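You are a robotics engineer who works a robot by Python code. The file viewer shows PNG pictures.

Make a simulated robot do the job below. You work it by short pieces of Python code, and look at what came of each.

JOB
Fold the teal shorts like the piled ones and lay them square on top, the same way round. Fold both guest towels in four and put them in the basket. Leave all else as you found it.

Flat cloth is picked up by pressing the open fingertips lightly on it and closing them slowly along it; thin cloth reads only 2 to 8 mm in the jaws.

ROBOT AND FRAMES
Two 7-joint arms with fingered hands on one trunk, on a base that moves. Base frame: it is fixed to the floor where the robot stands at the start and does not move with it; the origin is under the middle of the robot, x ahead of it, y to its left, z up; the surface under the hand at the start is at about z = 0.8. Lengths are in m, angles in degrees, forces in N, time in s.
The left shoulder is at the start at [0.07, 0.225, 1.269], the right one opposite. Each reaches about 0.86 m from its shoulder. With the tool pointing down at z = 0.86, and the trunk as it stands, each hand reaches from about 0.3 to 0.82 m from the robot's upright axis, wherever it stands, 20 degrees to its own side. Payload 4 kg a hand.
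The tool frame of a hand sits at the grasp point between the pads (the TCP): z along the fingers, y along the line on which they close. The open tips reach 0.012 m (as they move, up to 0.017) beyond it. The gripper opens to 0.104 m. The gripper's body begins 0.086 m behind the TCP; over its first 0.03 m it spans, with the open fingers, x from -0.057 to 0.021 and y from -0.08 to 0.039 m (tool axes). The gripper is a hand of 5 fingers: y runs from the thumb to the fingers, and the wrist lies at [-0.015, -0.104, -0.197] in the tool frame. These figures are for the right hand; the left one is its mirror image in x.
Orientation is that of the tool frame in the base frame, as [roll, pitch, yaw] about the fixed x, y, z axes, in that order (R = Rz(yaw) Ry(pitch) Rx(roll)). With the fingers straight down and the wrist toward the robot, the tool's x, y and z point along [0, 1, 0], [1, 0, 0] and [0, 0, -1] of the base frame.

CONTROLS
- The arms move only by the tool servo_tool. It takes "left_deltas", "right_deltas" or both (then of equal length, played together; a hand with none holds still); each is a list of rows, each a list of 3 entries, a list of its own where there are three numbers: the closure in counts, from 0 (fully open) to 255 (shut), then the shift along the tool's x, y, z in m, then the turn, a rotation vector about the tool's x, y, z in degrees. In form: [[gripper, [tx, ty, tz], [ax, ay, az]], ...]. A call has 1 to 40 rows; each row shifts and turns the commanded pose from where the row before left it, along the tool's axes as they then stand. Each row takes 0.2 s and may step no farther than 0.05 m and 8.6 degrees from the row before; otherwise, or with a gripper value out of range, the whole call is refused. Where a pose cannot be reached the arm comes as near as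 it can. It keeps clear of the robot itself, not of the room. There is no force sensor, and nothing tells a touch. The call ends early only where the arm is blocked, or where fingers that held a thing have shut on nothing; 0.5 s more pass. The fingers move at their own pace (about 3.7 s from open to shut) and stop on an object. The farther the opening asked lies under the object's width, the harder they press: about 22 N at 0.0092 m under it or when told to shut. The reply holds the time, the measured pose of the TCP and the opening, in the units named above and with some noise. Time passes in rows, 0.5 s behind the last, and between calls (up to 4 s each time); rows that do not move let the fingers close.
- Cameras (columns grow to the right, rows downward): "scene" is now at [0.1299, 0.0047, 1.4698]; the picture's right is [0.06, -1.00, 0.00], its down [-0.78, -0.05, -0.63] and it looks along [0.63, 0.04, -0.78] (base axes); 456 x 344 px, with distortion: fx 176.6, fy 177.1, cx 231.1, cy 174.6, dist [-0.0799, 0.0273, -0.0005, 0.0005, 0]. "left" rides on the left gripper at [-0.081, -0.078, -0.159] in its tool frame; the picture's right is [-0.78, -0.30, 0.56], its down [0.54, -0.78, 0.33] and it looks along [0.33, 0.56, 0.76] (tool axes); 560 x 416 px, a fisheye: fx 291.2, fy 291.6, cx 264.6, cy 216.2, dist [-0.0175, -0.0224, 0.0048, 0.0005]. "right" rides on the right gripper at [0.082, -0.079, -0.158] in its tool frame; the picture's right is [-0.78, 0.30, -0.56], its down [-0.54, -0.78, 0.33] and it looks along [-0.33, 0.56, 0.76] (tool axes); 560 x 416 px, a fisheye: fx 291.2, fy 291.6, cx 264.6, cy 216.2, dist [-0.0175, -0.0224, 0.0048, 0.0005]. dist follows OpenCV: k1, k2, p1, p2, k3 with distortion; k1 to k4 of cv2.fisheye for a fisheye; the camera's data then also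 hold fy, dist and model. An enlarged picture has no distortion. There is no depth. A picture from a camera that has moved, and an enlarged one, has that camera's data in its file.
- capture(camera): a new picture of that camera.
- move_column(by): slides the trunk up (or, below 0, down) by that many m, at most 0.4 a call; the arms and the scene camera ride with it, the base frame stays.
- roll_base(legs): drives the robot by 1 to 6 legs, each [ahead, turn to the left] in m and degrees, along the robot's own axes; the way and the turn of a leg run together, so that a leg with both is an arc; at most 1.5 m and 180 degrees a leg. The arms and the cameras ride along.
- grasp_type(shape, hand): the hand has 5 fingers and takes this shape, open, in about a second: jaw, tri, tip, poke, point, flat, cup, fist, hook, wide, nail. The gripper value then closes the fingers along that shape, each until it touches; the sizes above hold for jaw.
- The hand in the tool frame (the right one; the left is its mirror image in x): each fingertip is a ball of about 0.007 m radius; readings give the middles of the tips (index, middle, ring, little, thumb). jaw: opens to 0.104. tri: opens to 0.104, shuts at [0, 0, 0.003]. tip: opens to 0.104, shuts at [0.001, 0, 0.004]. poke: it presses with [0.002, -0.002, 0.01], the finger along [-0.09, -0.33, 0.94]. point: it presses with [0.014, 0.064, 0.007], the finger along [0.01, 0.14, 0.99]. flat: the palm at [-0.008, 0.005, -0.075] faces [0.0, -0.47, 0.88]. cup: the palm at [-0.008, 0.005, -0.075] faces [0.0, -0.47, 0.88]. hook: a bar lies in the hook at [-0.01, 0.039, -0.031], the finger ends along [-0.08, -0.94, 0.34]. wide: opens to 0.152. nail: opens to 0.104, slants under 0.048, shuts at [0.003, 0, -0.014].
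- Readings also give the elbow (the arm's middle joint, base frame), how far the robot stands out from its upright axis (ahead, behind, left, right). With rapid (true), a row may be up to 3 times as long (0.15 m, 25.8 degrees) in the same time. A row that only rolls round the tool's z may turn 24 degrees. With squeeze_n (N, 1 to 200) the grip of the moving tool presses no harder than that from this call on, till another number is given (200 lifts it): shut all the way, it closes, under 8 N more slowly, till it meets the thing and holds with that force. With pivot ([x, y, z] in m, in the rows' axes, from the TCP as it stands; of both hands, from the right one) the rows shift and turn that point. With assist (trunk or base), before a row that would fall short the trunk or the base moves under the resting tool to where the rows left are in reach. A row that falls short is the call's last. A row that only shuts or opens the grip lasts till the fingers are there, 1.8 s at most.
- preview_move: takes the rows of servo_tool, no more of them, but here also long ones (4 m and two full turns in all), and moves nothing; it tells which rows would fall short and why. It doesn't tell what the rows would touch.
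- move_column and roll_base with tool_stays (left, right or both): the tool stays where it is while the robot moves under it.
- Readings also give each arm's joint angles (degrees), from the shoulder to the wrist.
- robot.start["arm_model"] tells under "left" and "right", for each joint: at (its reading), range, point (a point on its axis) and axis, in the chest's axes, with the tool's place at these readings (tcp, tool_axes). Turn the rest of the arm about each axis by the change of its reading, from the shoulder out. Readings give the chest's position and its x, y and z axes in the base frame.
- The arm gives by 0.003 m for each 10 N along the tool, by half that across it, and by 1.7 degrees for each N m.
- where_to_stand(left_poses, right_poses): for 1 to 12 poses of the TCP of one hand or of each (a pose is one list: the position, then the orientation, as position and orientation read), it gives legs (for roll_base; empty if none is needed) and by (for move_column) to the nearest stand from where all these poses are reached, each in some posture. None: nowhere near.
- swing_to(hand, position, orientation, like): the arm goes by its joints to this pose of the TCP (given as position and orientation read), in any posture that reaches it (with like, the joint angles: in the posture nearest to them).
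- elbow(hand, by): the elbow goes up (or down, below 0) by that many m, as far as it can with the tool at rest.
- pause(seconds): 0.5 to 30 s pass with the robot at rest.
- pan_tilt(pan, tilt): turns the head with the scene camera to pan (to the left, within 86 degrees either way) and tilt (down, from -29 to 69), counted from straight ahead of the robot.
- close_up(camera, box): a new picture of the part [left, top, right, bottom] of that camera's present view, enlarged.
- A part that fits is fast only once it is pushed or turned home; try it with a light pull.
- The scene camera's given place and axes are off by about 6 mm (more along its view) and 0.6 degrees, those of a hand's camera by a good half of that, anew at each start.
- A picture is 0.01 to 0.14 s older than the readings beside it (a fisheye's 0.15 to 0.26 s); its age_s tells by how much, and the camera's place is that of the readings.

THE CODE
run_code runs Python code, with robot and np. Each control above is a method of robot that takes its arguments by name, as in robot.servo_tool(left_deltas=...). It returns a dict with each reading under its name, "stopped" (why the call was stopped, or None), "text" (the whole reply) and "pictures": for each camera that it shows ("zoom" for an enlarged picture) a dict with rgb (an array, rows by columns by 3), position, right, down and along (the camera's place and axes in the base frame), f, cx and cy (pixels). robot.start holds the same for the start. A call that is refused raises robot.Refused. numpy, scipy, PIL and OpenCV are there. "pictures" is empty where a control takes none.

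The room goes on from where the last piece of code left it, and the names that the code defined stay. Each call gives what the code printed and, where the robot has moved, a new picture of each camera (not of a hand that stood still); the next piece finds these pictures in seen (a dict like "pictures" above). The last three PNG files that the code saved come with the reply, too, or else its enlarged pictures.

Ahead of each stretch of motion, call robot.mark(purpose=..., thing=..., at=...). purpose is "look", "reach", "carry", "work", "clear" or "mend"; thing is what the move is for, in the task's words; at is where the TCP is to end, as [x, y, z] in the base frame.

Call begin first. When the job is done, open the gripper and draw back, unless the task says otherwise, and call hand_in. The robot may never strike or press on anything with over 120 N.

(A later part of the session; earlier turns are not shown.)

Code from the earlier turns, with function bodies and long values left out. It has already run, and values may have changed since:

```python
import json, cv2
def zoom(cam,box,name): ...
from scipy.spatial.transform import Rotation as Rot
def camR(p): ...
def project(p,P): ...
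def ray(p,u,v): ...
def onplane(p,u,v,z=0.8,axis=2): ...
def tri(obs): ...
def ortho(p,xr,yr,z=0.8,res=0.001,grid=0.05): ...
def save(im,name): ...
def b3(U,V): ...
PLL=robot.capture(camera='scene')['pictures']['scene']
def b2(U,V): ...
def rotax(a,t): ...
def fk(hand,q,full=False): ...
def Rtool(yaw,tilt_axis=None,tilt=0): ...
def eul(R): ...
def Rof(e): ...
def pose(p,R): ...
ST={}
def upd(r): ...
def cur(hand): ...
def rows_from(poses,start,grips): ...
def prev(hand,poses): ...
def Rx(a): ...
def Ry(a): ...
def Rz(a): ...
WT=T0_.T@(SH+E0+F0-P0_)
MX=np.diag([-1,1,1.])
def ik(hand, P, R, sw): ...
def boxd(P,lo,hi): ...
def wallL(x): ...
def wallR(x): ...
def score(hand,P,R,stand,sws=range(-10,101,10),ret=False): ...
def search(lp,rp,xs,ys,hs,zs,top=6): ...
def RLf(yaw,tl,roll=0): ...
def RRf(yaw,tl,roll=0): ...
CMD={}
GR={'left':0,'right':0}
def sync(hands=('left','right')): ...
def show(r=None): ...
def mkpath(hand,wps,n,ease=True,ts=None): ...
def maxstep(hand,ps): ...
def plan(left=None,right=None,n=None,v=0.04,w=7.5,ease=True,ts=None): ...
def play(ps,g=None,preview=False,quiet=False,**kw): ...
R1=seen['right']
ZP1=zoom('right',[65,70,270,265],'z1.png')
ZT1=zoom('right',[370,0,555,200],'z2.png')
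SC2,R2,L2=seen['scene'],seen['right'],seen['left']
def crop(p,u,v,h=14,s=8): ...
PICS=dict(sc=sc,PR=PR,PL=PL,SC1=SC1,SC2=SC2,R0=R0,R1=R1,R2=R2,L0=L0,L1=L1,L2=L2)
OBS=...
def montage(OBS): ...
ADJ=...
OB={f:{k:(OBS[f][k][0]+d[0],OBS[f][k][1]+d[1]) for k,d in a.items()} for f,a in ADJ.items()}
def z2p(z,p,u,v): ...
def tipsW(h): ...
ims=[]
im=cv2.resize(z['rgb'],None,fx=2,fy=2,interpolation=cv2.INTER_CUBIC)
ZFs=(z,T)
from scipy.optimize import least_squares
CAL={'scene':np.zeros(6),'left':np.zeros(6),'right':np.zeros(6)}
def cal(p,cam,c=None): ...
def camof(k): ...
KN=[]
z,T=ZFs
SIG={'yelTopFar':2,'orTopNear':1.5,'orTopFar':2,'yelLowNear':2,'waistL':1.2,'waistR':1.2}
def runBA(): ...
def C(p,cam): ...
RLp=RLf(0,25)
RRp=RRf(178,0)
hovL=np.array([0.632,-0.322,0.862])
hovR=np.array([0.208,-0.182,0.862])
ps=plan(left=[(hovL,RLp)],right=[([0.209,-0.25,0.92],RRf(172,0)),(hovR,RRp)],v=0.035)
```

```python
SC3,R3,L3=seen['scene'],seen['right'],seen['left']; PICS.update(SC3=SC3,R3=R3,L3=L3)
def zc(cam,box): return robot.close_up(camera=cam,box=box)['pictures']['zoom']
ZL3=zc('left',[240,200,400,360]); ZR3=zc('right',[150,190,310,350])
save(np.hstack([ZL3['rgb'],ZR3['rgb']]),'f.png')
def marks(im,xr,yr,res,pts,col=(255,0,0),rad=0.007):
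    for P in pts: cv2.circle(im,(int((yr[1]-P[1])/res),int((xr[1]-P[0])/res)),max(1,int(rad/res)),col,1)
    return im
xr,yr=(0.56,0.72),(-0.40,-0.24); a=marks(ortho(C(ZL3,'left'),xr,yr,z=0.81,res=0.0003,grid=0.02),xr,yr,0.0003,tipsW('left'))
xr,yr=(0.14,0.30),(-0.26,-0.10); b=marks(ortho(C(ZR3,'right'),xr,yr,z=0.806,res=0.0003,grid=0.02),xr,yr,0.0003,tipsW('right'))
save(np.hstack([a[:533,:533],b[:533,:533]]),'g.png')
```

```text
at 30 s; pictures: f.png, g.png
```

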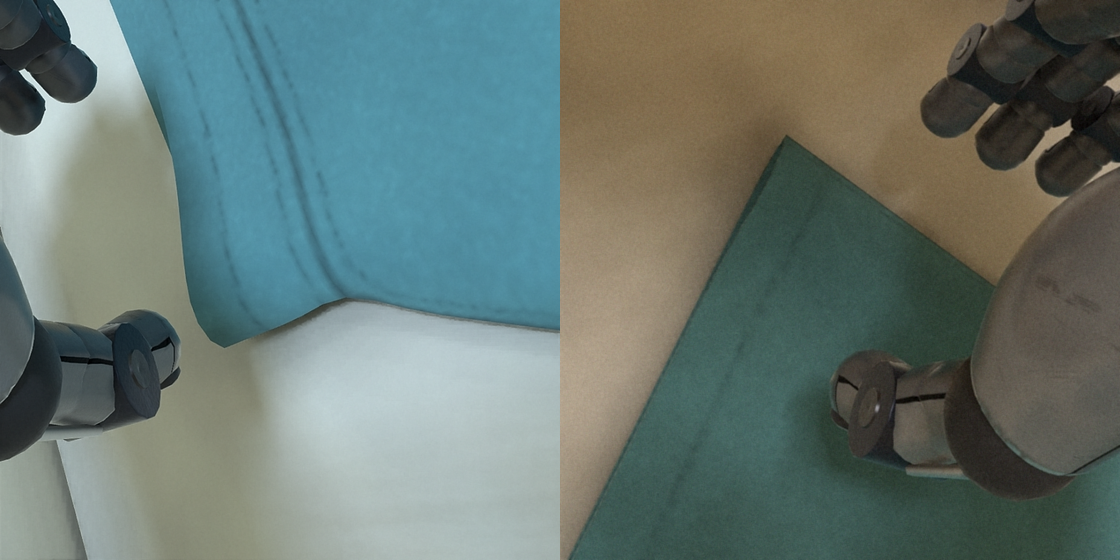

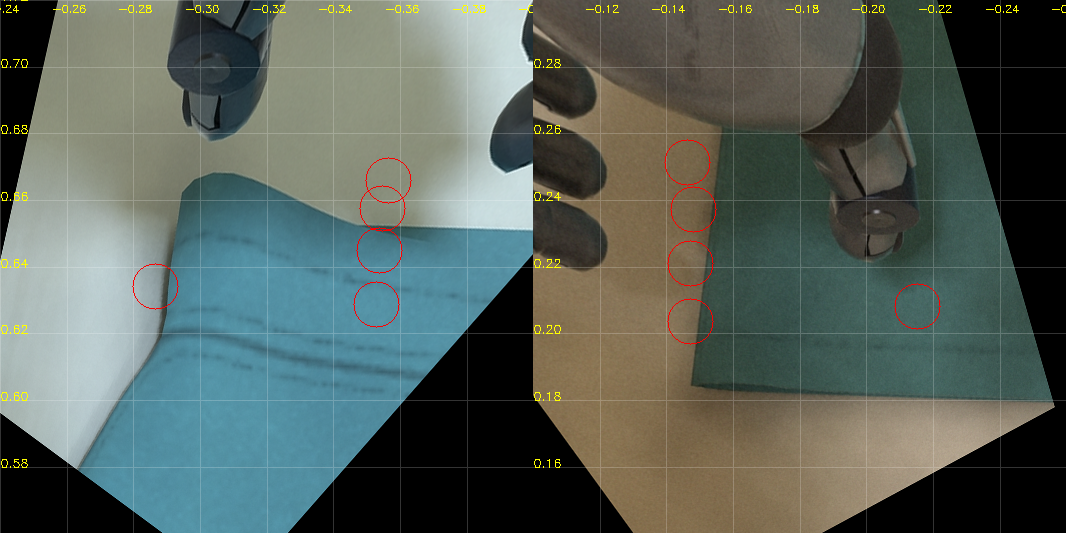

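```python
RLp=RLf(0,25,-4); 
gL=np.array([0.633,-0.3185,0.817]); gR=np.array([0.208,-0.182,0.816])
robot.mark(purpose='reach',thing='teal shorts, left waist and hem corners',at=[0.633,-0.3185,0.812])
r=play(plan(left=[(gL,RLp)],right=[(gR,RRp)],v=0.015))
print(tipsW('left').round(4),tipsW('right').round(4))
r=play(plan(left=[(gL-[0,0,0.004],RLp)],right=[(gR-[0,0,0.004],RRp)],n=2))
print(tipsW('left').round(4),tipsW('right').round(4))
print(ST['left_fingertips'],ST['right_fingertips'])
```

```text
left [ 0.6335 -0.3178  0.8165] [175.7, -25.0, 1.6] w 0.0525 g 125 err mm [ 0.5  0.7 -0.5] q [35.5, 20.6, -22.7, 77.2, 42.9, -58.7, -52.2] elb [0.351, 0.018, 0.935]
right [ 0.2083 -0.1816  0.8151] [179.9, 0.0, 178.0] w 0.0526 g 125 err mm [ 0.3  0.4 -0.9] q [38.2, 15.0, -73.3, 116.3, 63.5, -77.3, -32.8] elb [0.033, -0.521, 0.927]
base [-0.052, -0.1315, -31.6] chest [-0.0493, -0.1285, 1.1775] t 30.9
[[ 0.6292 -0.3507  0.8126]
 [ 0.6454 -0.351   0.8193]
 [ 0.6578 -0.3513  0.8309]
 [ 0.6663 -0.352   0.8475]
 [ 0.635  -0.2842  0.8118]] [[ 0.2034 -0.1479  0.8117]
 [ 0.2207 -0.1481  0.8112]
 [ 0.2369 -0.149   0.8152]
 [ 0.251  -0.1473  0.8266]
 [ 0.2077 -0.2161  0.8118]]
left [ 0.6331 -0.3181  0.8151] [175.8, -25.2, 1.7] w 0.0525 g 125 err mm [0.1 0.4 2.1] q [35.5, 20.5, -22.8, 76.9, 42.7, -58.4, -52.2] elb [0.351, 0.018, 0.9341]
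right [ 0.2081 -0.1813  0.8126] [179.9, 0.1, 178.0] w 0.0526 g 125 err mm [0.1 0.7 0.6] q [38.0, 15.0, -73.5, 115.9, 63.3, -77.1, -33.1] elb [0.033, -0.52, 0.926]
base [-0.0521, -0.1315, -31.6] chest [-0.0502, -0.1283, 1.1776] t 31.8
[[ 0.6289 -0.351   0.8111]
 [ 0.645  -0.3513  0.8179]
 [ 0.6575 -0.3516  0.8295]
 [ 0.6659 -0.3523  0.8462]
 [ 0.6345 -0.2844  0.8104]] [[ 0.2032 -0.1476  0.8091]
 [ 0.2205 -0.1478  0.8087]
 [ 0.2367 -0.1487  0.8127]
 [ 0.2508 -0.147   0.8241]
 [ 0.2064 -0.2166  0.8093]]
[[-0.0064, 0.0326, 0.0038], [0.0111, 0.0333, 0.0046], [0.0273, 0.0343, -0.0006], [0.042, 0.0361, -0.012], [0.0002, -0.0339, 0.0028]] [[0.0061, 0.0335, 0.0035], [-0.0112, 0.0339, 0.004], [-0.0274, 0.0336, 0.0], [-0.0415, 0.0358, -0.0114], [0.0005, -0.0353, 0.0032]]
at 32 s; pictures: scene, right, left
```

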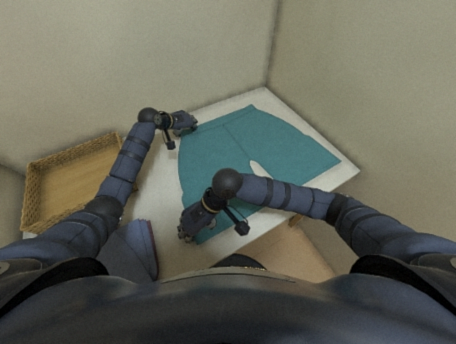

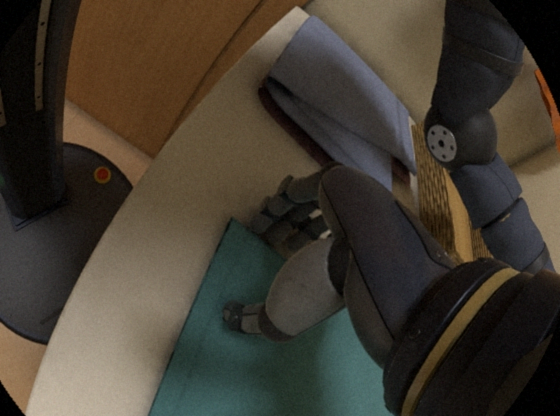

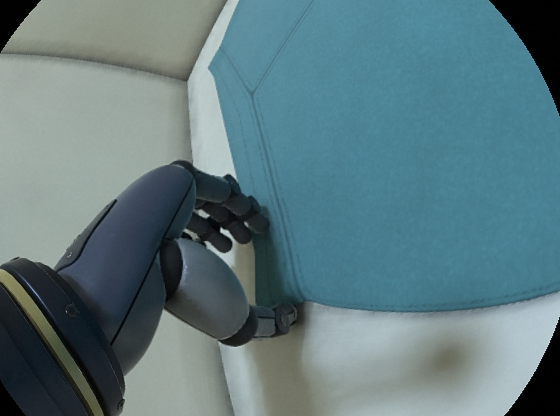

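```python
def hold(hands,n): return {h:[CMD[h]]*n for h in hands}
def close(hands,n=10,to=255,**kw):
    return play(hold(hands,n),g={h:np.linspace(GR[h],to,n+1)[1:] for h in hands},**kw)
robot.mark(purpose='work',thing='teal shorts, pinch the left side seam',at=[0.633,-0.3185,0.813])
r=close(['left','right'],n=10)
print(ST['left_fingertips'],ST['right_fingertips'])
save(np.hstack([zc('left',[190,180,370,360])['rgb'],zc('right',[150,170,330,350])['rgb']]),'f.png')
```

```text
left [ 0.6324 -0.3191  0.8157] [175.5, -25.1, 1.6] w 0.0128 g 255 err mm [-0.6 -0.6  2.7] q [35.4, 20.5, -22.7, 77.0, 43.0, -58.3, -52.4] elb [0.351, 0.018, 0.9341]
right [ 0.2079 -0.1814  0.8131] [179.8, 0.1, 178.0] w 0.0103 g 255 err mm [-0.1  0.6  1.1] q [38.0, 15.1, -73.4, 116.0, 63.4, -77.0, -33.2] elb [0.032, -0.52, 0.926]
base [-0.0521, -0.1315, -31.6] chest [-0.0504, -0.1285, 1.1775] t 35.6
[[-0.0055, 0.0152, 0.0034], [0.0111, 0.0146, 0.0024], [0.0267, 0.0102, 0.0002], [0.0423, 0.0121, -0.012], [-0.0019, -0.0021, -0.0011]] [[0.007, 0.0115, 0.0026], [-0.011, 0.0125, 0.003], [-0.0271, 0.0089, 0.0007], [-0.043, 0.0094, -0.0125], [0.0016, -0.0019, -0.0011]]
at 36 s; pictures: scene, right, left, f.png
```

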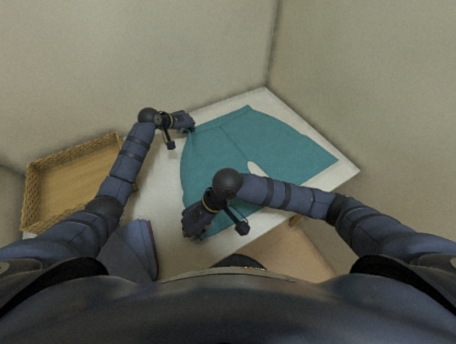

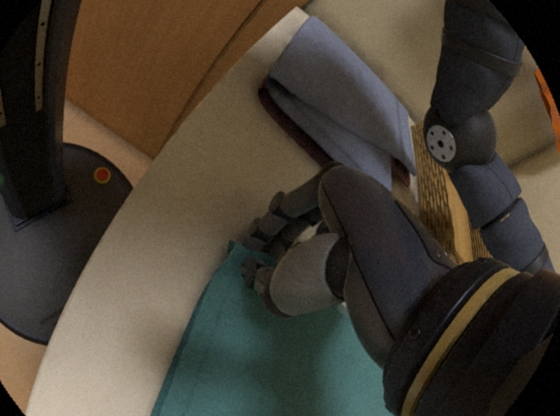

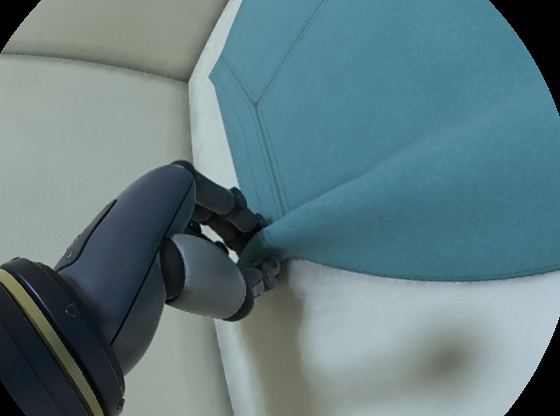

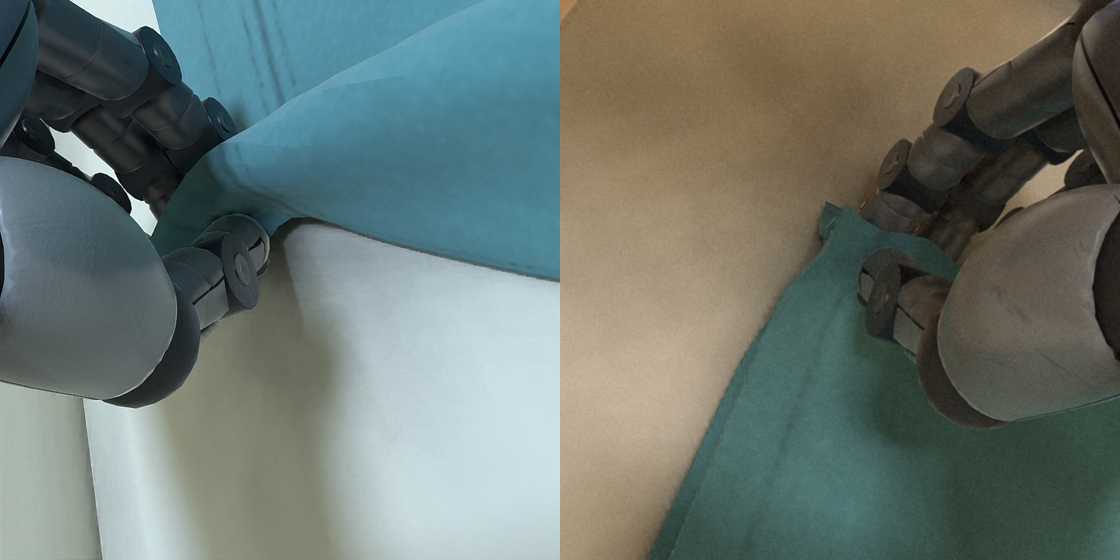

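```python
dx=0.02
Lw=[([0.635,-0.31,0.835],RLf(0,25,-4)),([0.642,-0.24,0.852],RLf(0,25,-4)),([0.633+dx,-0.15,0.855],RLf(0,25,-4))]
Rw=[([0.209,-0.185,0.855],RRf(178,0)),([0.217,-0.14,0.905],RRf(178,0)),([0.208+dx,-0.052,0.92],RRf(178,0))]
ps=plan(left=Lw,right=Rw,n=16,ts=[0.2,0.55,1]); play(ps,preview=True)
print([maxstep(h,p) for h,p in ps.items()])
def arc(yc_w,yc_h,sw,sh,xw,xh,roll_end=20,ths=(60,90,120,150,172),k=0.82):
    L=[];R=[]
    for th in ths:
        t=np.radians(th); ro=roll_end*max(0,(th-60)/112)
        L.append(([xw,yc_w+sw*np.cos(t),0.822+k*sw*np.sin(t)],RLf(0,25,ro)))
        R.append(([xh,yc_h+sh*np.cos(t),0.822+k*sh*np.sin(t)],RRf(178,0,ro)))
    return L,R
A,B=arc(-0.292,-0.27,0.15,0.255,0.645,0.215)
ps2=plan(left=Lw+A,right=Rw+B,n=40,ts=np.linspace(0,1,9)[1:]); play(ps2,preview=True)
```

```text
16 rows: every row is in reach
[(np.float64(0.01938831533282813), np.float64(8.027188304998011e-16)), (np.float64(0.01716029803310121), np.float64(0.0))]
40 rows: every row is in reach
at 36 s; pictures: scene
```

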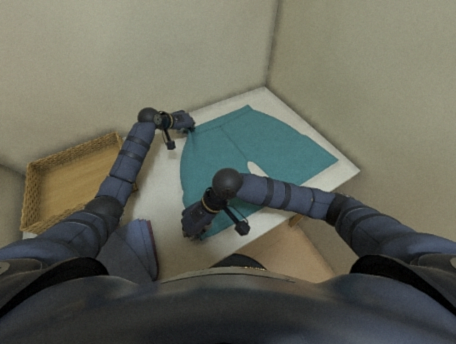

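```python
robot.mark(purpose='work',thing='teal shorts, lift the left edge and draw them clear of the wall',at=[0.653,-0.15,0.855])
r=play(ps)
```

```text
left [ 0.6535 -0.1498  0.8541] [175.8, -25.0, 1.6] w 0.0096 g 255 err mm [ 0.5  0.2 -0.9] q [23.8, 39.2, -8.2, 89.7, 61.3, -65.2, -61.4] elb [0.339, 0.14, 0.95]
right [ 0.2287 -0.0517  0.9187] [180.0, 0.0, 177.9] w 0.0065 g 255 err mm [ 0.7  0.3 -1.3] q [60.1, -8.8, -82.4, 109.0, 69.6, -73.2, -7.9] elb [0.17, -0.443, 1.019]
base [-0.0521, -0.1315, -31.6] chest [-0.049, -0.1285, 1.1772] t 39.3
at 39 s; pictures: scene, right, left
```

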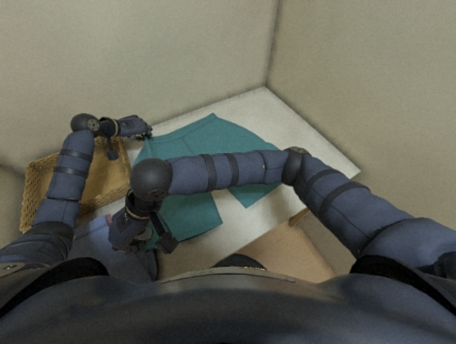

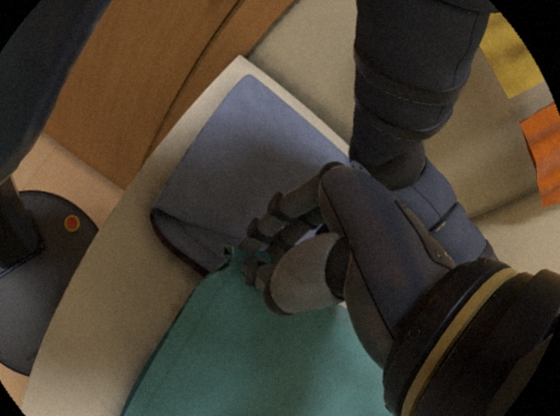

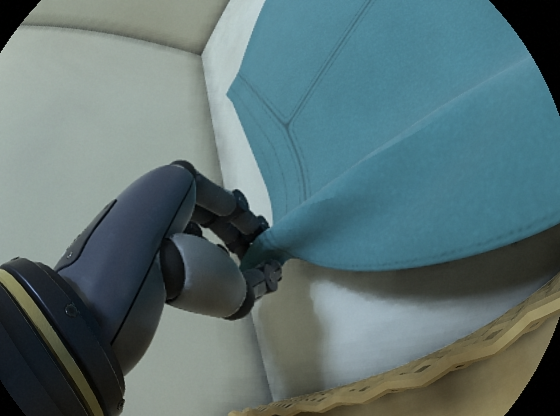

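```python
ZS=zc('scene',[120,95,330,255]); ZS4=ZS
save(ortho(C(ZS,'scene'),(0.08,0.8),(-0.75,0.0),z=0.806),'o1.png')
save(ortho(C(seen['left'],'left'),(0.08,0.8),(-0.75,0.0),z=0.806),'o2.png')
```

```text
at 40 s; pictures: o1.png, o2.png
```

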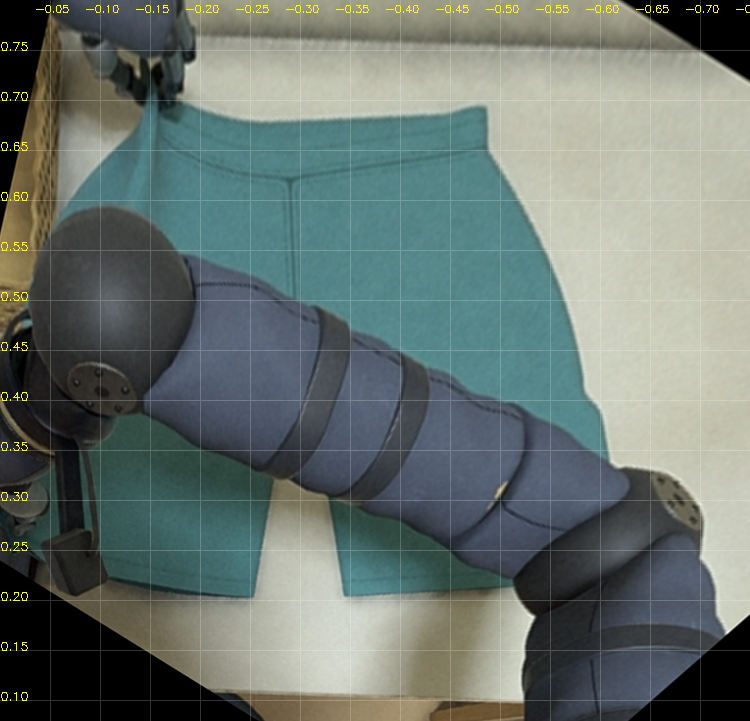

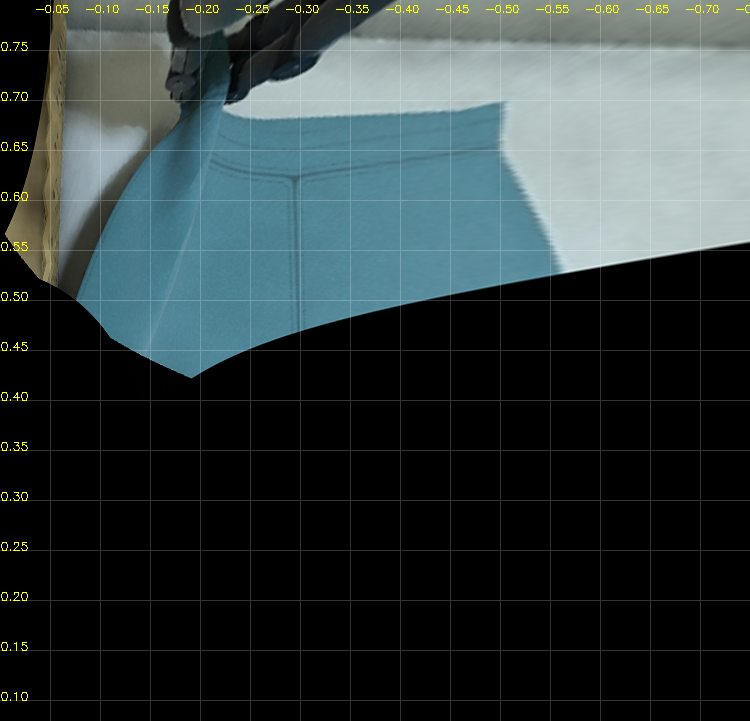

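```python
def arc2(ths,k=0.82,roll_end=22):
    L=[];R=[]
    for th in ths:
        t=np.radians(th); ro=-4+(roll_end+4)*max(0,(th-60)/110); f=th/180
        L.append(([0.652+0.008*f,-0.288+0.138*np.cos(t),0.824+k*0.145*np.sin(t)],RLf(0,27,ro)))
        R.append(([0.228+0.010*f,-0.305+0.252*np.cos(t),0.824+k*0.255*np.sin(t)],RRf(180,0,ro)))
    return L,R
A,B=arc2((55,75,95,115,135,155,170))
ps=plan(left=A,right=B,n=26,ts=np.linspace(0,1,8)[1:]); play(ps,preview=True)
A,B=arc2((55,75,95,115,135,155))
ps=plan(left=A,right=B,n=22,ts=np.array([30,50,70,90,110,130])/130); play(ps,preview=True); print([maxstep(h,p) for h,p in ps.items()])
```

```text
26 rows: every row is in reach
22 rows: every row is in reach
[(np.float64(0.01826745638394652), np.float64(1.777610818933135)), (np.float64(0.03334879075027831), np.float64(1.7776108189331352))]
at 40 s; pictures: scene
```

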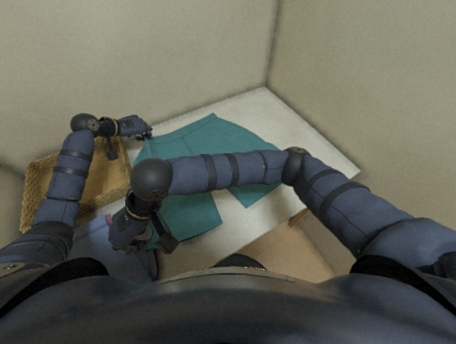

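```python
robot.mark(purpose='work',thing='teal shorts, fold the left leg onto the right',at=[0.66,-0.42,0.84])
r=play(ps)
ZS=zc('scene',[140,95,350,255])
save(ortho(C(ZS,'scene'),(0.08,0.8),(-0.75,0.0),z=0.806),'o1.png')
```

```text
left [ 0.659  -0.4128  0.8739] [-159.6, -25.8, -9.4] w 0.0093 g 255 err mm [ 0.1  0.3 -0.3] q [64.7, 3.1, -39.0, 42.1, 30.9, -68.4, -48.6] elb [0.391, -0.127, 1.051]
right [ 0.2375 -0.5327  0.9119] [161.7, -0.2, -179.8] w 0.0064 g 255 err mm [ 0.9  0.7 -0.5] q [58.2, 48.4, -60.7, 83.3, 124.5, -93.0, -89.7] elb [-0.056, -0.663, 1.064]
base [-0.0521, -0.1315, -31.6] chest [-0.0493, -0.1287, 1.1778] t 44.8
at 45 s; pictures: scene, right, left, o1.png
```

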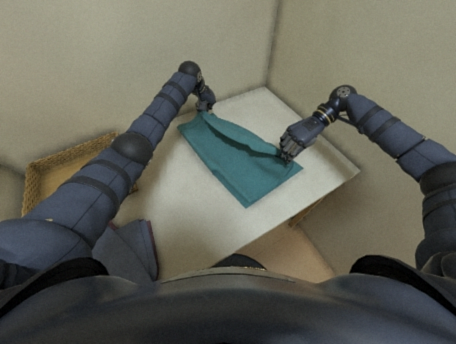

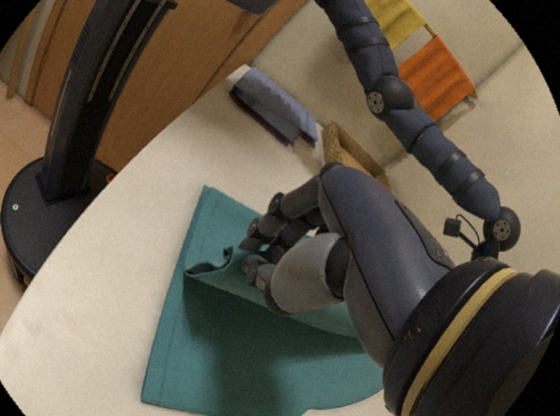

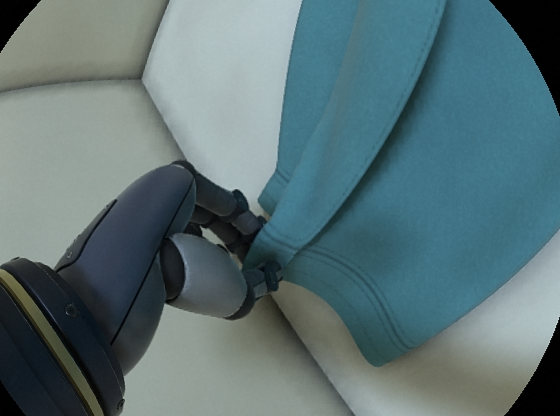

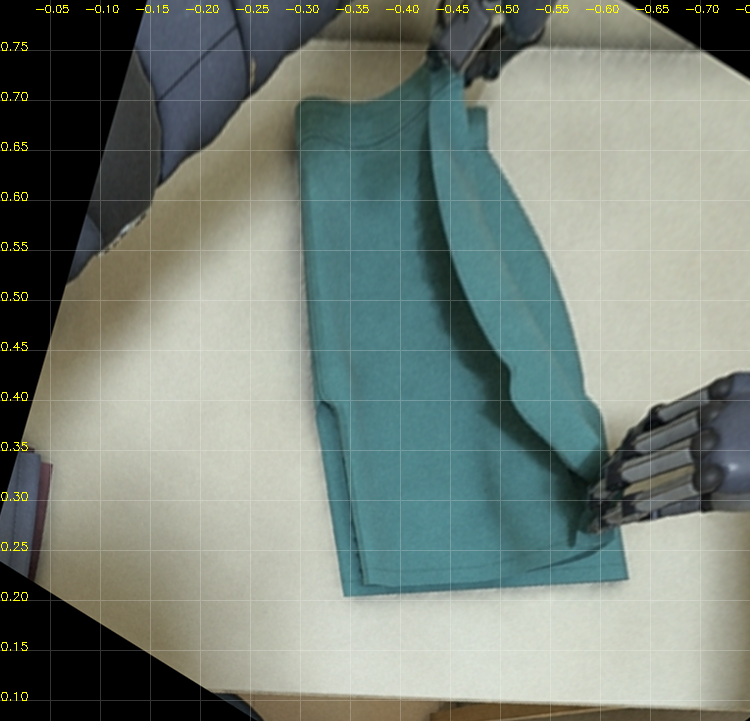

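```python
ps=plan(left=[([0.659,-0.424,0.832],RLf(0,27,12))],right=[([0.233,-0.553,0.832],RRf(180,0,12))],v=0.018)
r=play(ps)
save(np.hstack([zc('left',[190,120,450,380])['rgb'],zc('right',[100,150,360,410])['rgb']]),'f.png')
ZS=zc('scene',[160,100,320,220]); save(cv2.resize(ZS['rgb'],None,fx=2,fy=2,interpolation=cv2.INTER_CUBIC),'g.png')
```

```text
left [ 0.6588 -0.4236  0.8313] [-166.6, -26.6, -5.9] w 0.0093 g 255 err mm [-0.2  0.4 -0.7] q [60.3, 3.0, -37.1, 40.6, 31.9, -58.8, -49.2] elb [0.382, -0.121, 1.028]
right [ 0.2341 -0.5531  0.8318] [167.9, -0.2, -179.8] w 0.0064 g 255 err mm [ 1.1 -0.1 -0.2] q [54.7, 46.9, -64.9, 78.1, 116.4, -89.0, -97.7] elb [-0.055, -0.656, 1.046]
base [-0.0521, -0.1315, -31.6] chest [-0.0493, -0.1287, 1.1772] t 47.0
at 47 s; pictures: scene, right, left, f.png, g.png
```

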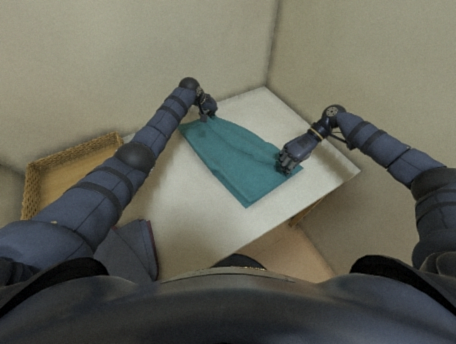

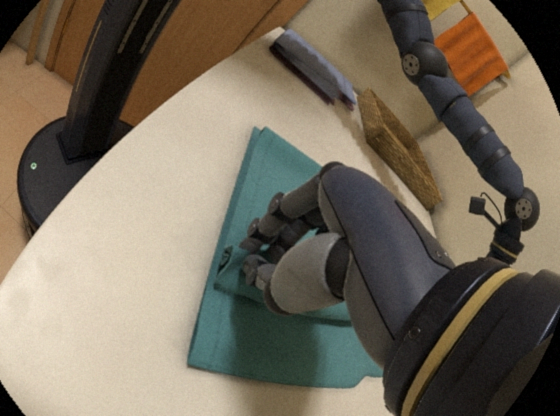

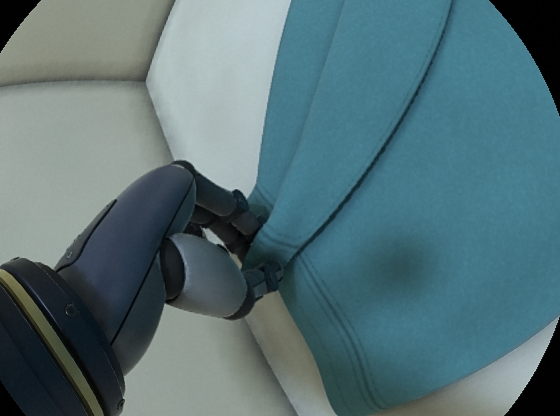

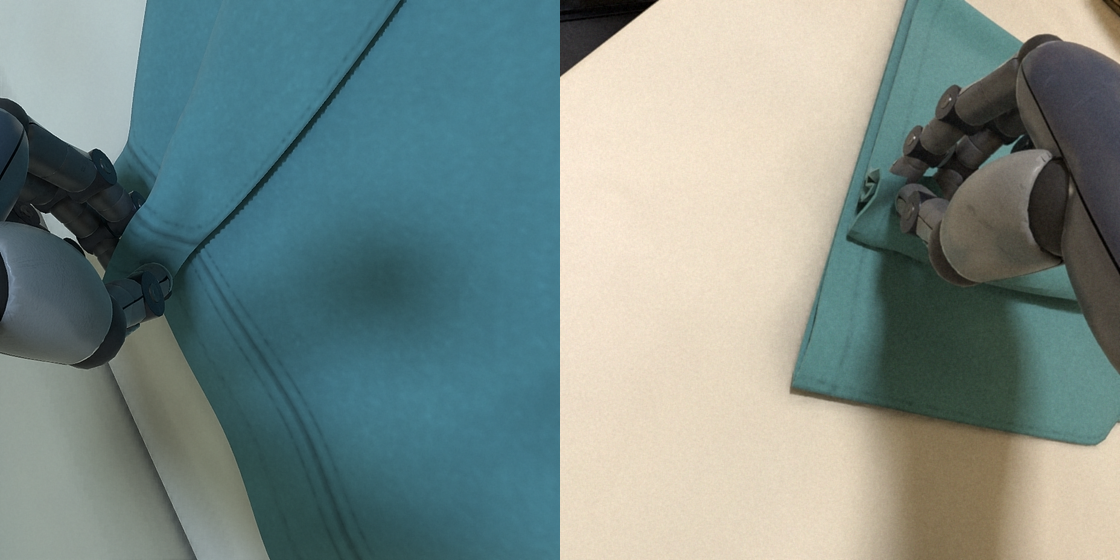

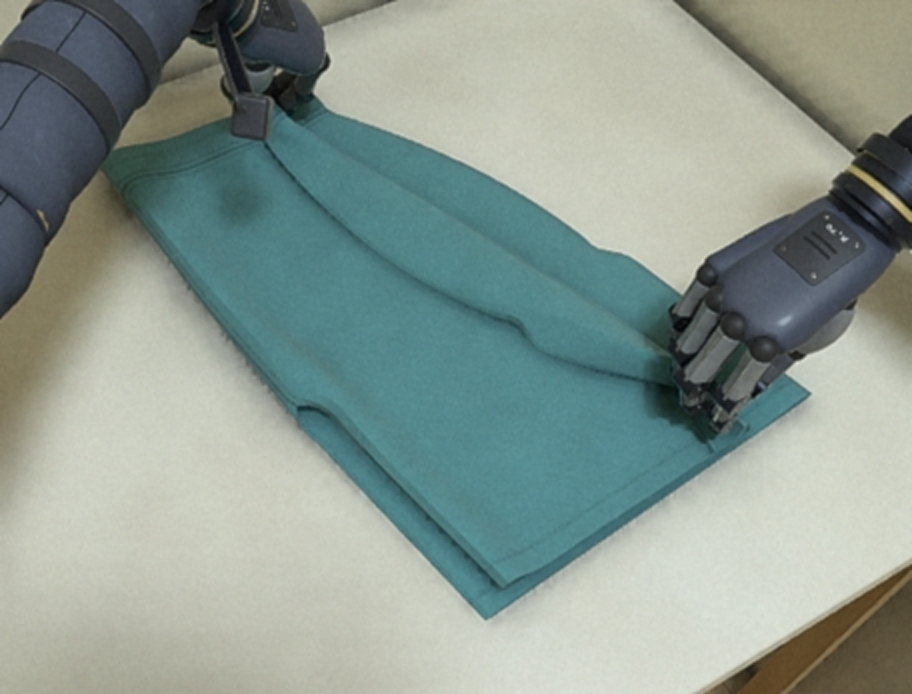

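```python
robot.mark(purpose='clear',thing='teal shorts',at=[0.64,-0.43,0.89])
r=play(hold(['left','right'],4),g={'left':[225,190,155,120],'right':[225,190,155,120]},quiet=True)
r=play(plan(left=[([0.645,-0.432,0.885],RLf(0,27,5))],right=[([0.233,-0.563,0.885],RRf(180,0,5))],v=0.02))
ZS=zc('scene',[160,100,320,220]); save(cv2.resize(ZS['rgb'],None,fx=2,fy=2,interpolation=cv2.INTER_CUBIC),'g.png')
```

```text
left [ 0.6459 -0.4312  0.8842] [-174.3, -27.2, -2.5] w 0.0541 g 120 err mm [ 0.9  0.8 -0.8] q [57.7, 6.7, -34.5, 55.5, 33.2, -63.7, -44.7] elb [0.387, -0.099, 1.016]
right [ 0.2334 -0.5631  0.8847] [174.9, -0.2, -180.0] w 0.0541 g 120 err mm [ 0.4 -0.1 -0.3] q [60.0, 49.9, -63.6, 86.2, 113.2, -90.9, -88.9] elb [-0.061, -0.667, 1.072]
base [-0.0521, -0.1315, -31.6] chest [-0.0493, -0.1288, 1.1772] t 55.6
at 56 s; pictures: scene, right, left, g.png
```

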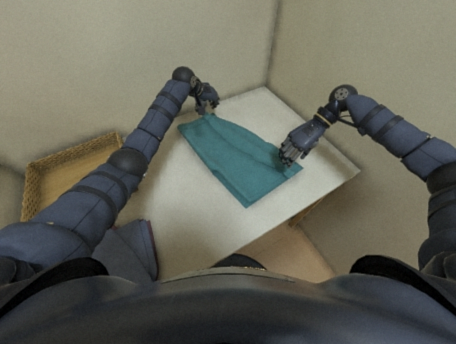

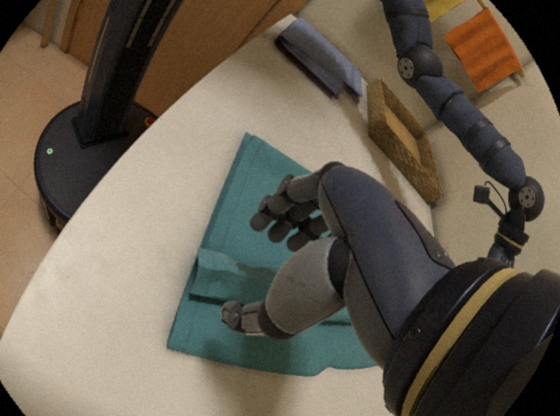

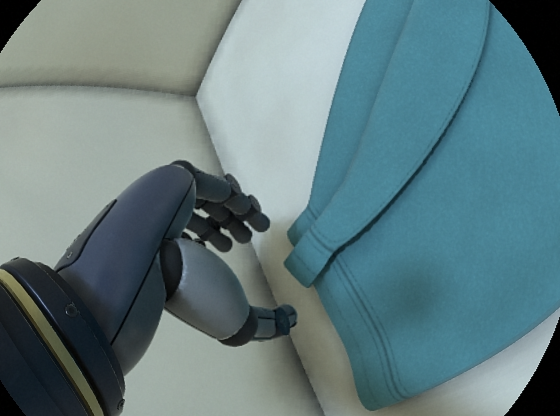

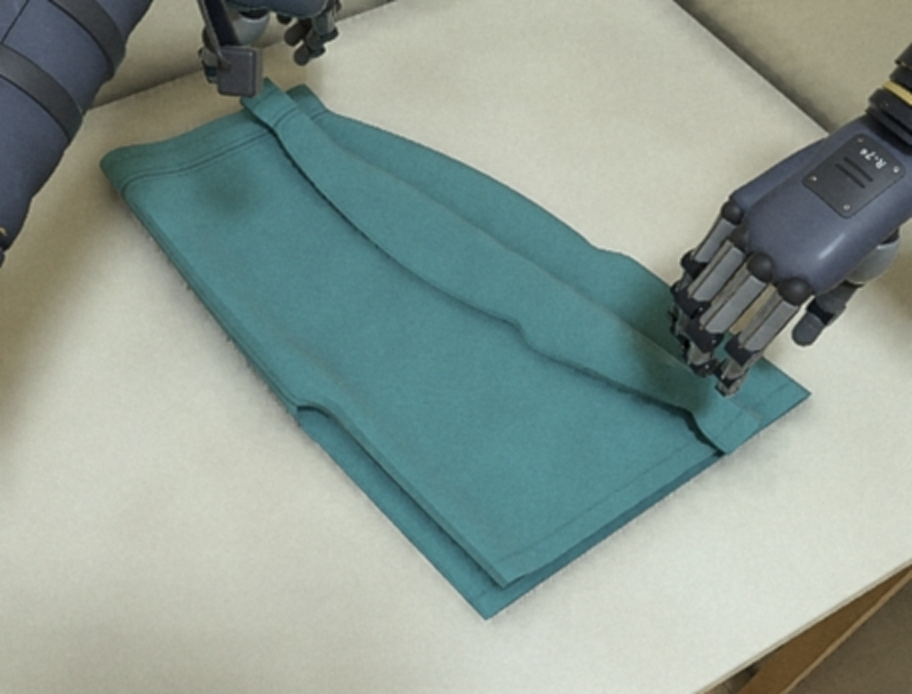

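```python
SC5,R5,L5=seen['scene'],seen['right'],seen['left']; ZS5=ZS
ZL5=zc('left',[270,0,520,300]); ZR5=zc('right',[160,215,290,345])
save(ZL5['rgb'],'f.png'); save(ZR5['rgb'],'g.png')
save(ortho(C(ZS5,'scene'),(0.15,0.75),(-0.7,-0.25),z=0.815,res=0.0006),'o1.png')
```

```text
at 56 s; pictures: f.png, g.png, o1.png
```

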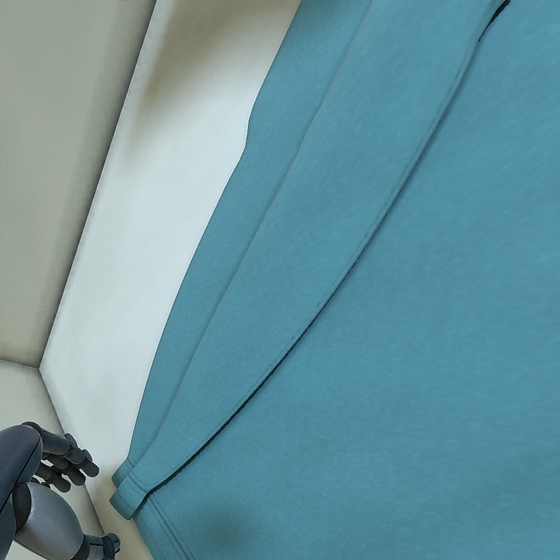

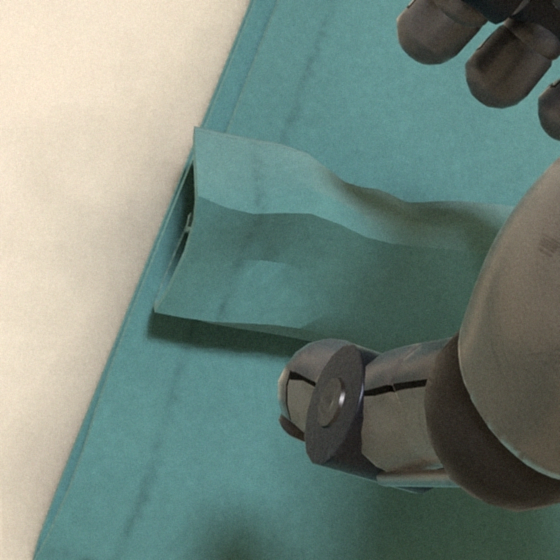

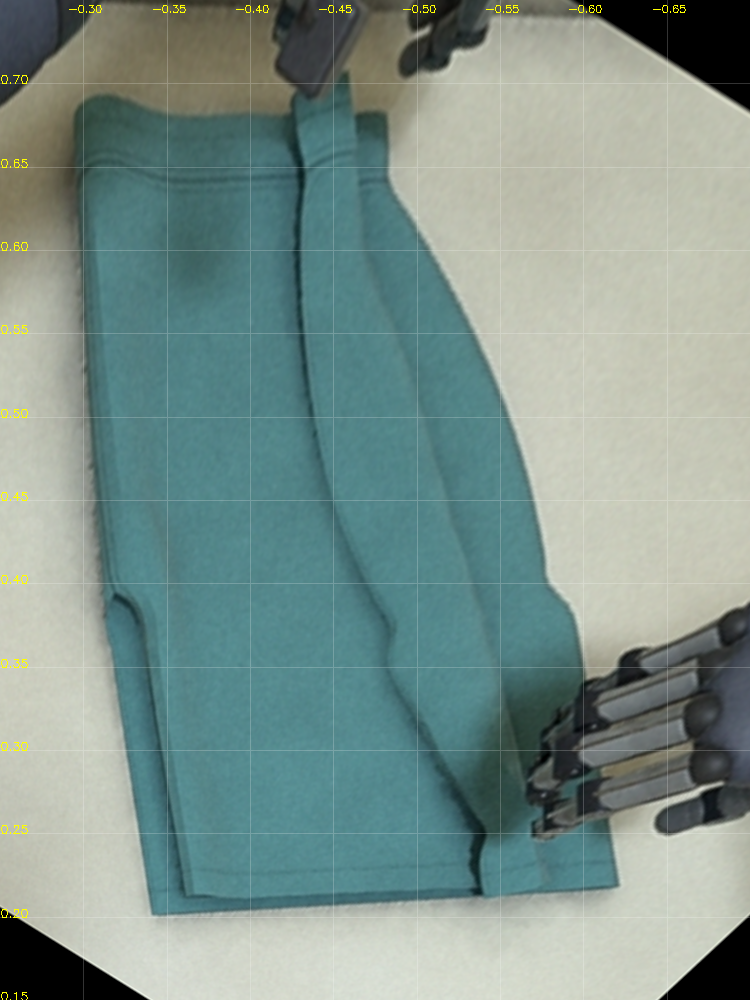

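```python
s5=C(ZS5,'scene')
print('flap hem corner',tri([(s5,*b2(722,453)),(C(ZR5,'right'),195,127)]))
print('flap notch',tri([(s5,*b2(520,322)),(C(ZL5,'left'),482,36)]))
print('lower notch',tri([(s5,*b2(594,247)),(C(ZL5,'left'),246,146)]))
print('flap waistband seam',tri([(s5,*b2(274,131)),(C(ZL5,'left'),147,495)]))
print('lower hem outer',tri([(s5,*b2(811,393)),(C(R5,'right'),167,347)]))
print('lower hem inner',tri([(s5,*b2(486,618)),(C(R5,'right'),247,132)]))
```

```text
flap hem corner (array([ 0.21182028, -0.53534227,  0.81880595]), array([0.0013, 0.0013]))
flap notch (array([ 0.37783274, -0.49107568,  0.80596969]), array([0.0022, 0.0022]))
lower notch (array([ 0.40956699, -0.58566794,  0.80459983]), array([0.0008, 0.0008]))
flap waistband seam (array([ 0.66150726, -0.44024245,  0.79820703]), array([0.0005, 0.0005]))
lower hem outer (array([ 0.22015901, -0.62497616,  0.81027475]), array([0.0003, 0.0003]))
lower hem inner (array([ 0.20547975, -0.34481645,  0.80517955]), array([0.0007, 0.0007]))
at 56 s; pictures: none, as the robot has not moved
```

```python
tL=np.array([-0.0005,-0.0582,0.0024]); tR=np.array([-0.003,0.058,0.0035])
RbL=RLf(5,25,-20); RbR=RRf(185,0,-15)
def attip(P,R,t): return (np.array(P)-R@t,R)
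zb=0.8168
L0_=[attip([0.56,-0.405,0.86],RbL,tL),attip([0.545,-0.408,zb],RbL,tL)]
R0_=[attip([0.30,-0.475,0.86],RbR,tR),attip([0.32,-0.468,zb],RbR,tR)]
L1_=[attip([0.575,-0.56,zb],RbL,tL),attip([0.578,-0.575,zb+0.015],RbL,tL)]
R1_=[attip([0.352,-0.625,zb],RbR,tR),attip([0.355,-0.64,zb+0.015],RbR,tR)]
play(plan(left=L0_+L1_,right=R0_+R1_,n=30,ts=[.25,.5,.9,1]),preview=True)
st=(-0.0493,-0.1288,-31.6,1.1772)
for w in L0_+L1_: print(score('left',*w,st,ret=True))
for w in R0_+R1_: print(score('right',*w,st,ret=True), w[0].round(3))
```

```text
30 rows: left hand would fall short: row 26, 27, 28, 30 (row 26: the arm is stretched; short by 0.006 m and 0.0 degrees; the last pose is in reach with the trunk moved by -0.05 m; with assist the robot looks for a place from which the rows are in reach)
(np.float64(10.73854204409182), (70, array([ 58.,  26., -68.,  82.,  34., -35.,   6.]), array([0.42 , 0.   , 1.023])))
(np.float64(6.418542044091819), (70, array([ 54.,  25., -70.,  80.,  27., -31.,  11.]), array([ 0.408, -0.003,  1.003])))
(-99, None)
(-99, None)
(np.float64(10.215023589946238), (100, array([  88.,   36., -102.,   86.,  112.,  -74.,  -82.]), array([ 0.033, -0.656,  1.165]))) [ 0.302 -0.53   0.878]
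(np.float64(10.793964971732827), (100, array([  83.,   32., -101.,   80.,  110.,  -72.,  -84.]), array([ 0.056, -0.642,  1.138]))) [ 0.322 -0.523  0.835]
(np.float64(1.5828489903638165), (20, array([  63.,   11.,  -18.,   34.,   39., -108., -122.]), array([ 0.116, -0.562,  1.046]))) [ 0.354 -0.68   0.835]
(np.float64(0.7264493372669989), (-10, array([  68.,    4.,   10.,   26.,    7., -109., -132.]), array([ 0.142, -0.545,  1.07 ]))) [ 0.357 -0.695  0.85 ]
at 56 s; pictures: scene
```

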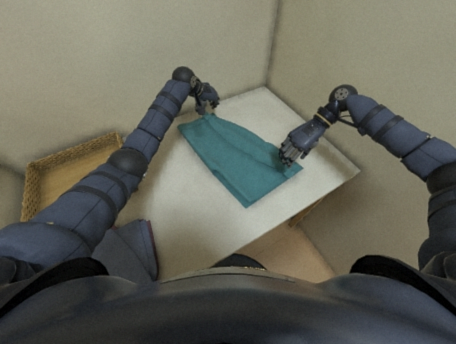

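```python
RbL=RLf(8,30,-25); RbR=RRf(165,0,-22)
L0_=[attip([0.55,-0.405,0.86],RbL,tL),attip([0.53,-0.41,zb],RbL,tL)]
R0_=[attip([0.30,-0.475,0.86],RbR,tR),attip([0.32,-0.466,zb],RbR,tR)]
L1_=[attip([0.555,-0.562,zb],RbL,tL),attip([0.555,-0.572,zb+0.018],RbL,tL)]
R1_=[attip([0.348,-0.618,zb],RbR,tR),attip([0.35,-0.63,zb+0.018],RbR,tR)]
play(plan(left=L0_+L1_,right=R0_+R1_,n=30,ts=[.25,.5,.9,1]),preview=True)
for w in L0_+L1_: print(score('left',*w,st,ret=True))
for w in R0_+R1_: print(score('right',*w,st,ret=True), w[0].round(3),(w[0]+w[1]@(MX@WT)).round(3))
TR0=np.array(robot.start['right_fingertips']); TL0=np.array(robot.start['left_fingertips'])
print((TR0@R0_[1][1].T+R0_[1][0]).round(4)); print((TL0@L0_[1][1].T+L0_[1][0]).round(4))
```

```text
30 rows: every row is in reach
(np.float64(9.43202216101136), (70, array([ 55.,  27., -69.,  87.,  15., -36.,  23.]), array([0.414, 0.009, 1.011])))
(np.float64(5.1120221610113585), (70, array([ 51.,  25., -71.,  85.,   6., -34.,  30.]), array([0.4  , 0.004, 0.991])))
(np.float64(1.6693346111136598), (20, array([ 53., -15., -27.,  34.,  11., -21., -24.]), array([ 0.301, -0.192,  0.999])))
(np.float64(1.4729086365533162), (20, array([ 55., -16., -26.,  33.,  10., -22., -23.]), array([ 0.302, -0.201,  1.012])))
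(np.float64(9.04469729145217), (90, array([ 80.,  45., -89., 103.,  90., -71., -52.]), array([-0.014, -0.671,  1.133]))) [ 0.282 -0.525  0.884] [ 0.27  -0.548  1.106]
(np.float64(10.235240000364138), (90, array([ 75.,  40., -90.,  98.,  86., -68., -52.]), array([ 0.007, -0.659,  1.109]))) [ 0.302 -0.516  0.841] [ 0.29  -0.539  1.063]
(np.float64(7.403055918891027), (70, array([ 65.,  37., -65.,  68.,  83., -83., -83.]), array([ 0.01 , -0.646,  1.068]))) [ 0.33  -0.668  0.841] [ 0.318 -0.691  1.063]
(np.float64(6.205255918891011), (60, array([ 62.,  34., -54.,  66.,  76., -90., -85.]), array([ 0.017, -0.637,  1.054]))) [ 0.332 -0.68   0.859] [ 0.32  -0.703  1.081]
[[ 0.312  -0.4636  0.8155]
 [ 0.3274 -0.4678  0.818 ]
 [ 0.344  -0.4694  0.8217]
 [ 0.3587 -0.4682  0.8416]
 [ 0.2862 -0.5692  0.8606]]
[[ 0.5424 -0.5171  0.8636]
 [ 0.5569 -0.512   0.8688]
 [ 0.5701 -0.5068  0.8791]
 [ 0.5723 -0.4933  0.8998]
 [ 0.53   -0.41    0.8168]]
at 56 s; pictures: scene
```

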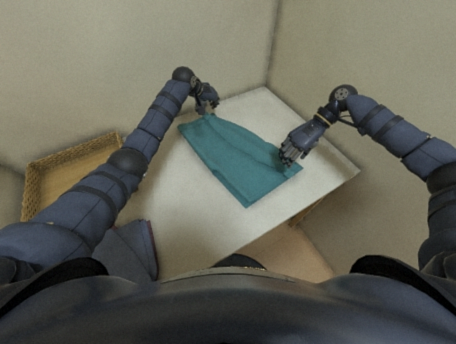

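```python
RbR=RRf(165,-7,-22)
R0_=[attip([0.30,-0.475,0.86],RbR,tR),attip([0.32,-0.466,zb],RbR,tR)]
R1_=[attip([0.348,-0.618,zb],RbR,tR),attip([0.35,-0.63,zb+0.018],RbR,tR)]
print((TR0@R0_[1][1].T+R0_[1][0]).round(4))
robot.mark(purpose='mend',thing='teal shorts, brush out the turned-back side seam',at=L0_[1][0].tolist())
r=play(plan(left=L0_,right=R0_,v=0.025,ts=[0.6,1]),g={'left':0,'right':0})
print(tipsW('left').round(4),tipsW('right').round(4)); print(ST['left_fingertips'],ST['right_fingertips'])
save(np.hstack([zc('left',[230,250,390,410])['rgb'],zc('right',[200,130,360,290])['rgb']]),'f.png')
```

```text
[[ 0.312  -0.4633  0.8165]
 [ 0.3274 -0.4681  0.8172]
 [ 0.3442 -0.4706  0.819 ]
 [ 0.361  -0.4706  0.8371]
 [ 0.2865 -0.5691  0.8611]]
left [ 0.5377 -0.4604  0.8419] [152.9, -23.9, 20.5] w 0.1011 g 0 err mm [ 0.4  0.9 -1.4] q [32.5, 12.3, -39.0, 84.6, 13.8, -37.9, -9.6] elb [0.318, -0.021, 0.912]
right [ 0.3035 -0.5157  0.8409] [-158.8, -0.9, 163.6] w 0.103 g 0 err mm [ 1.   0.2 -0.2] q [65.3, 36.0, -75.0, 91.6, 83.3, -81.5, -52.9] elb [0.019, -0.642, 1.067]
base [-0.0521, -0.1315, -31.6] chest [-0.0494, -0.1286, 1.1782] t 58.0
[[ 0.5421 -0.5151  0.8612]
 [ 0.5572 -0.5114  0.8676]
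 [ 0.5694 -0.5046  0.8772]
 [ 0.5732 -0.4902  0.8965]
 [ 0.53   -0.4083  0.8156]] [[ 0.3121 -0.4634  0.8173]
 [ 0.3287 -0.4671  0.8156]
 [ 0.3459 -0.4701  0.818 ]
 [ 0.3614 -0.4717  0.837 ]
 [ 0.2877 -0.5704  0.8602]]
[[-0.0059, 0.0578, 0.0029], [0.0108, 0.0592, 0.0041], [0.0273, 0.0588, 0.0003], [0.043, 0.0544, -0.0178], [-0.0006, -0.0588, 0.0019]] [[0.0061, 0.0576, 0.0031], [-0.0108, 0.0592, 0.004], [-0.0281, 0.0601, 0.0008], [-0.0432, 0.0558, -0.0182], [0.0, -0.06, 0.0026]]
at 58 s; pictures: scene, right, left, f.png
```

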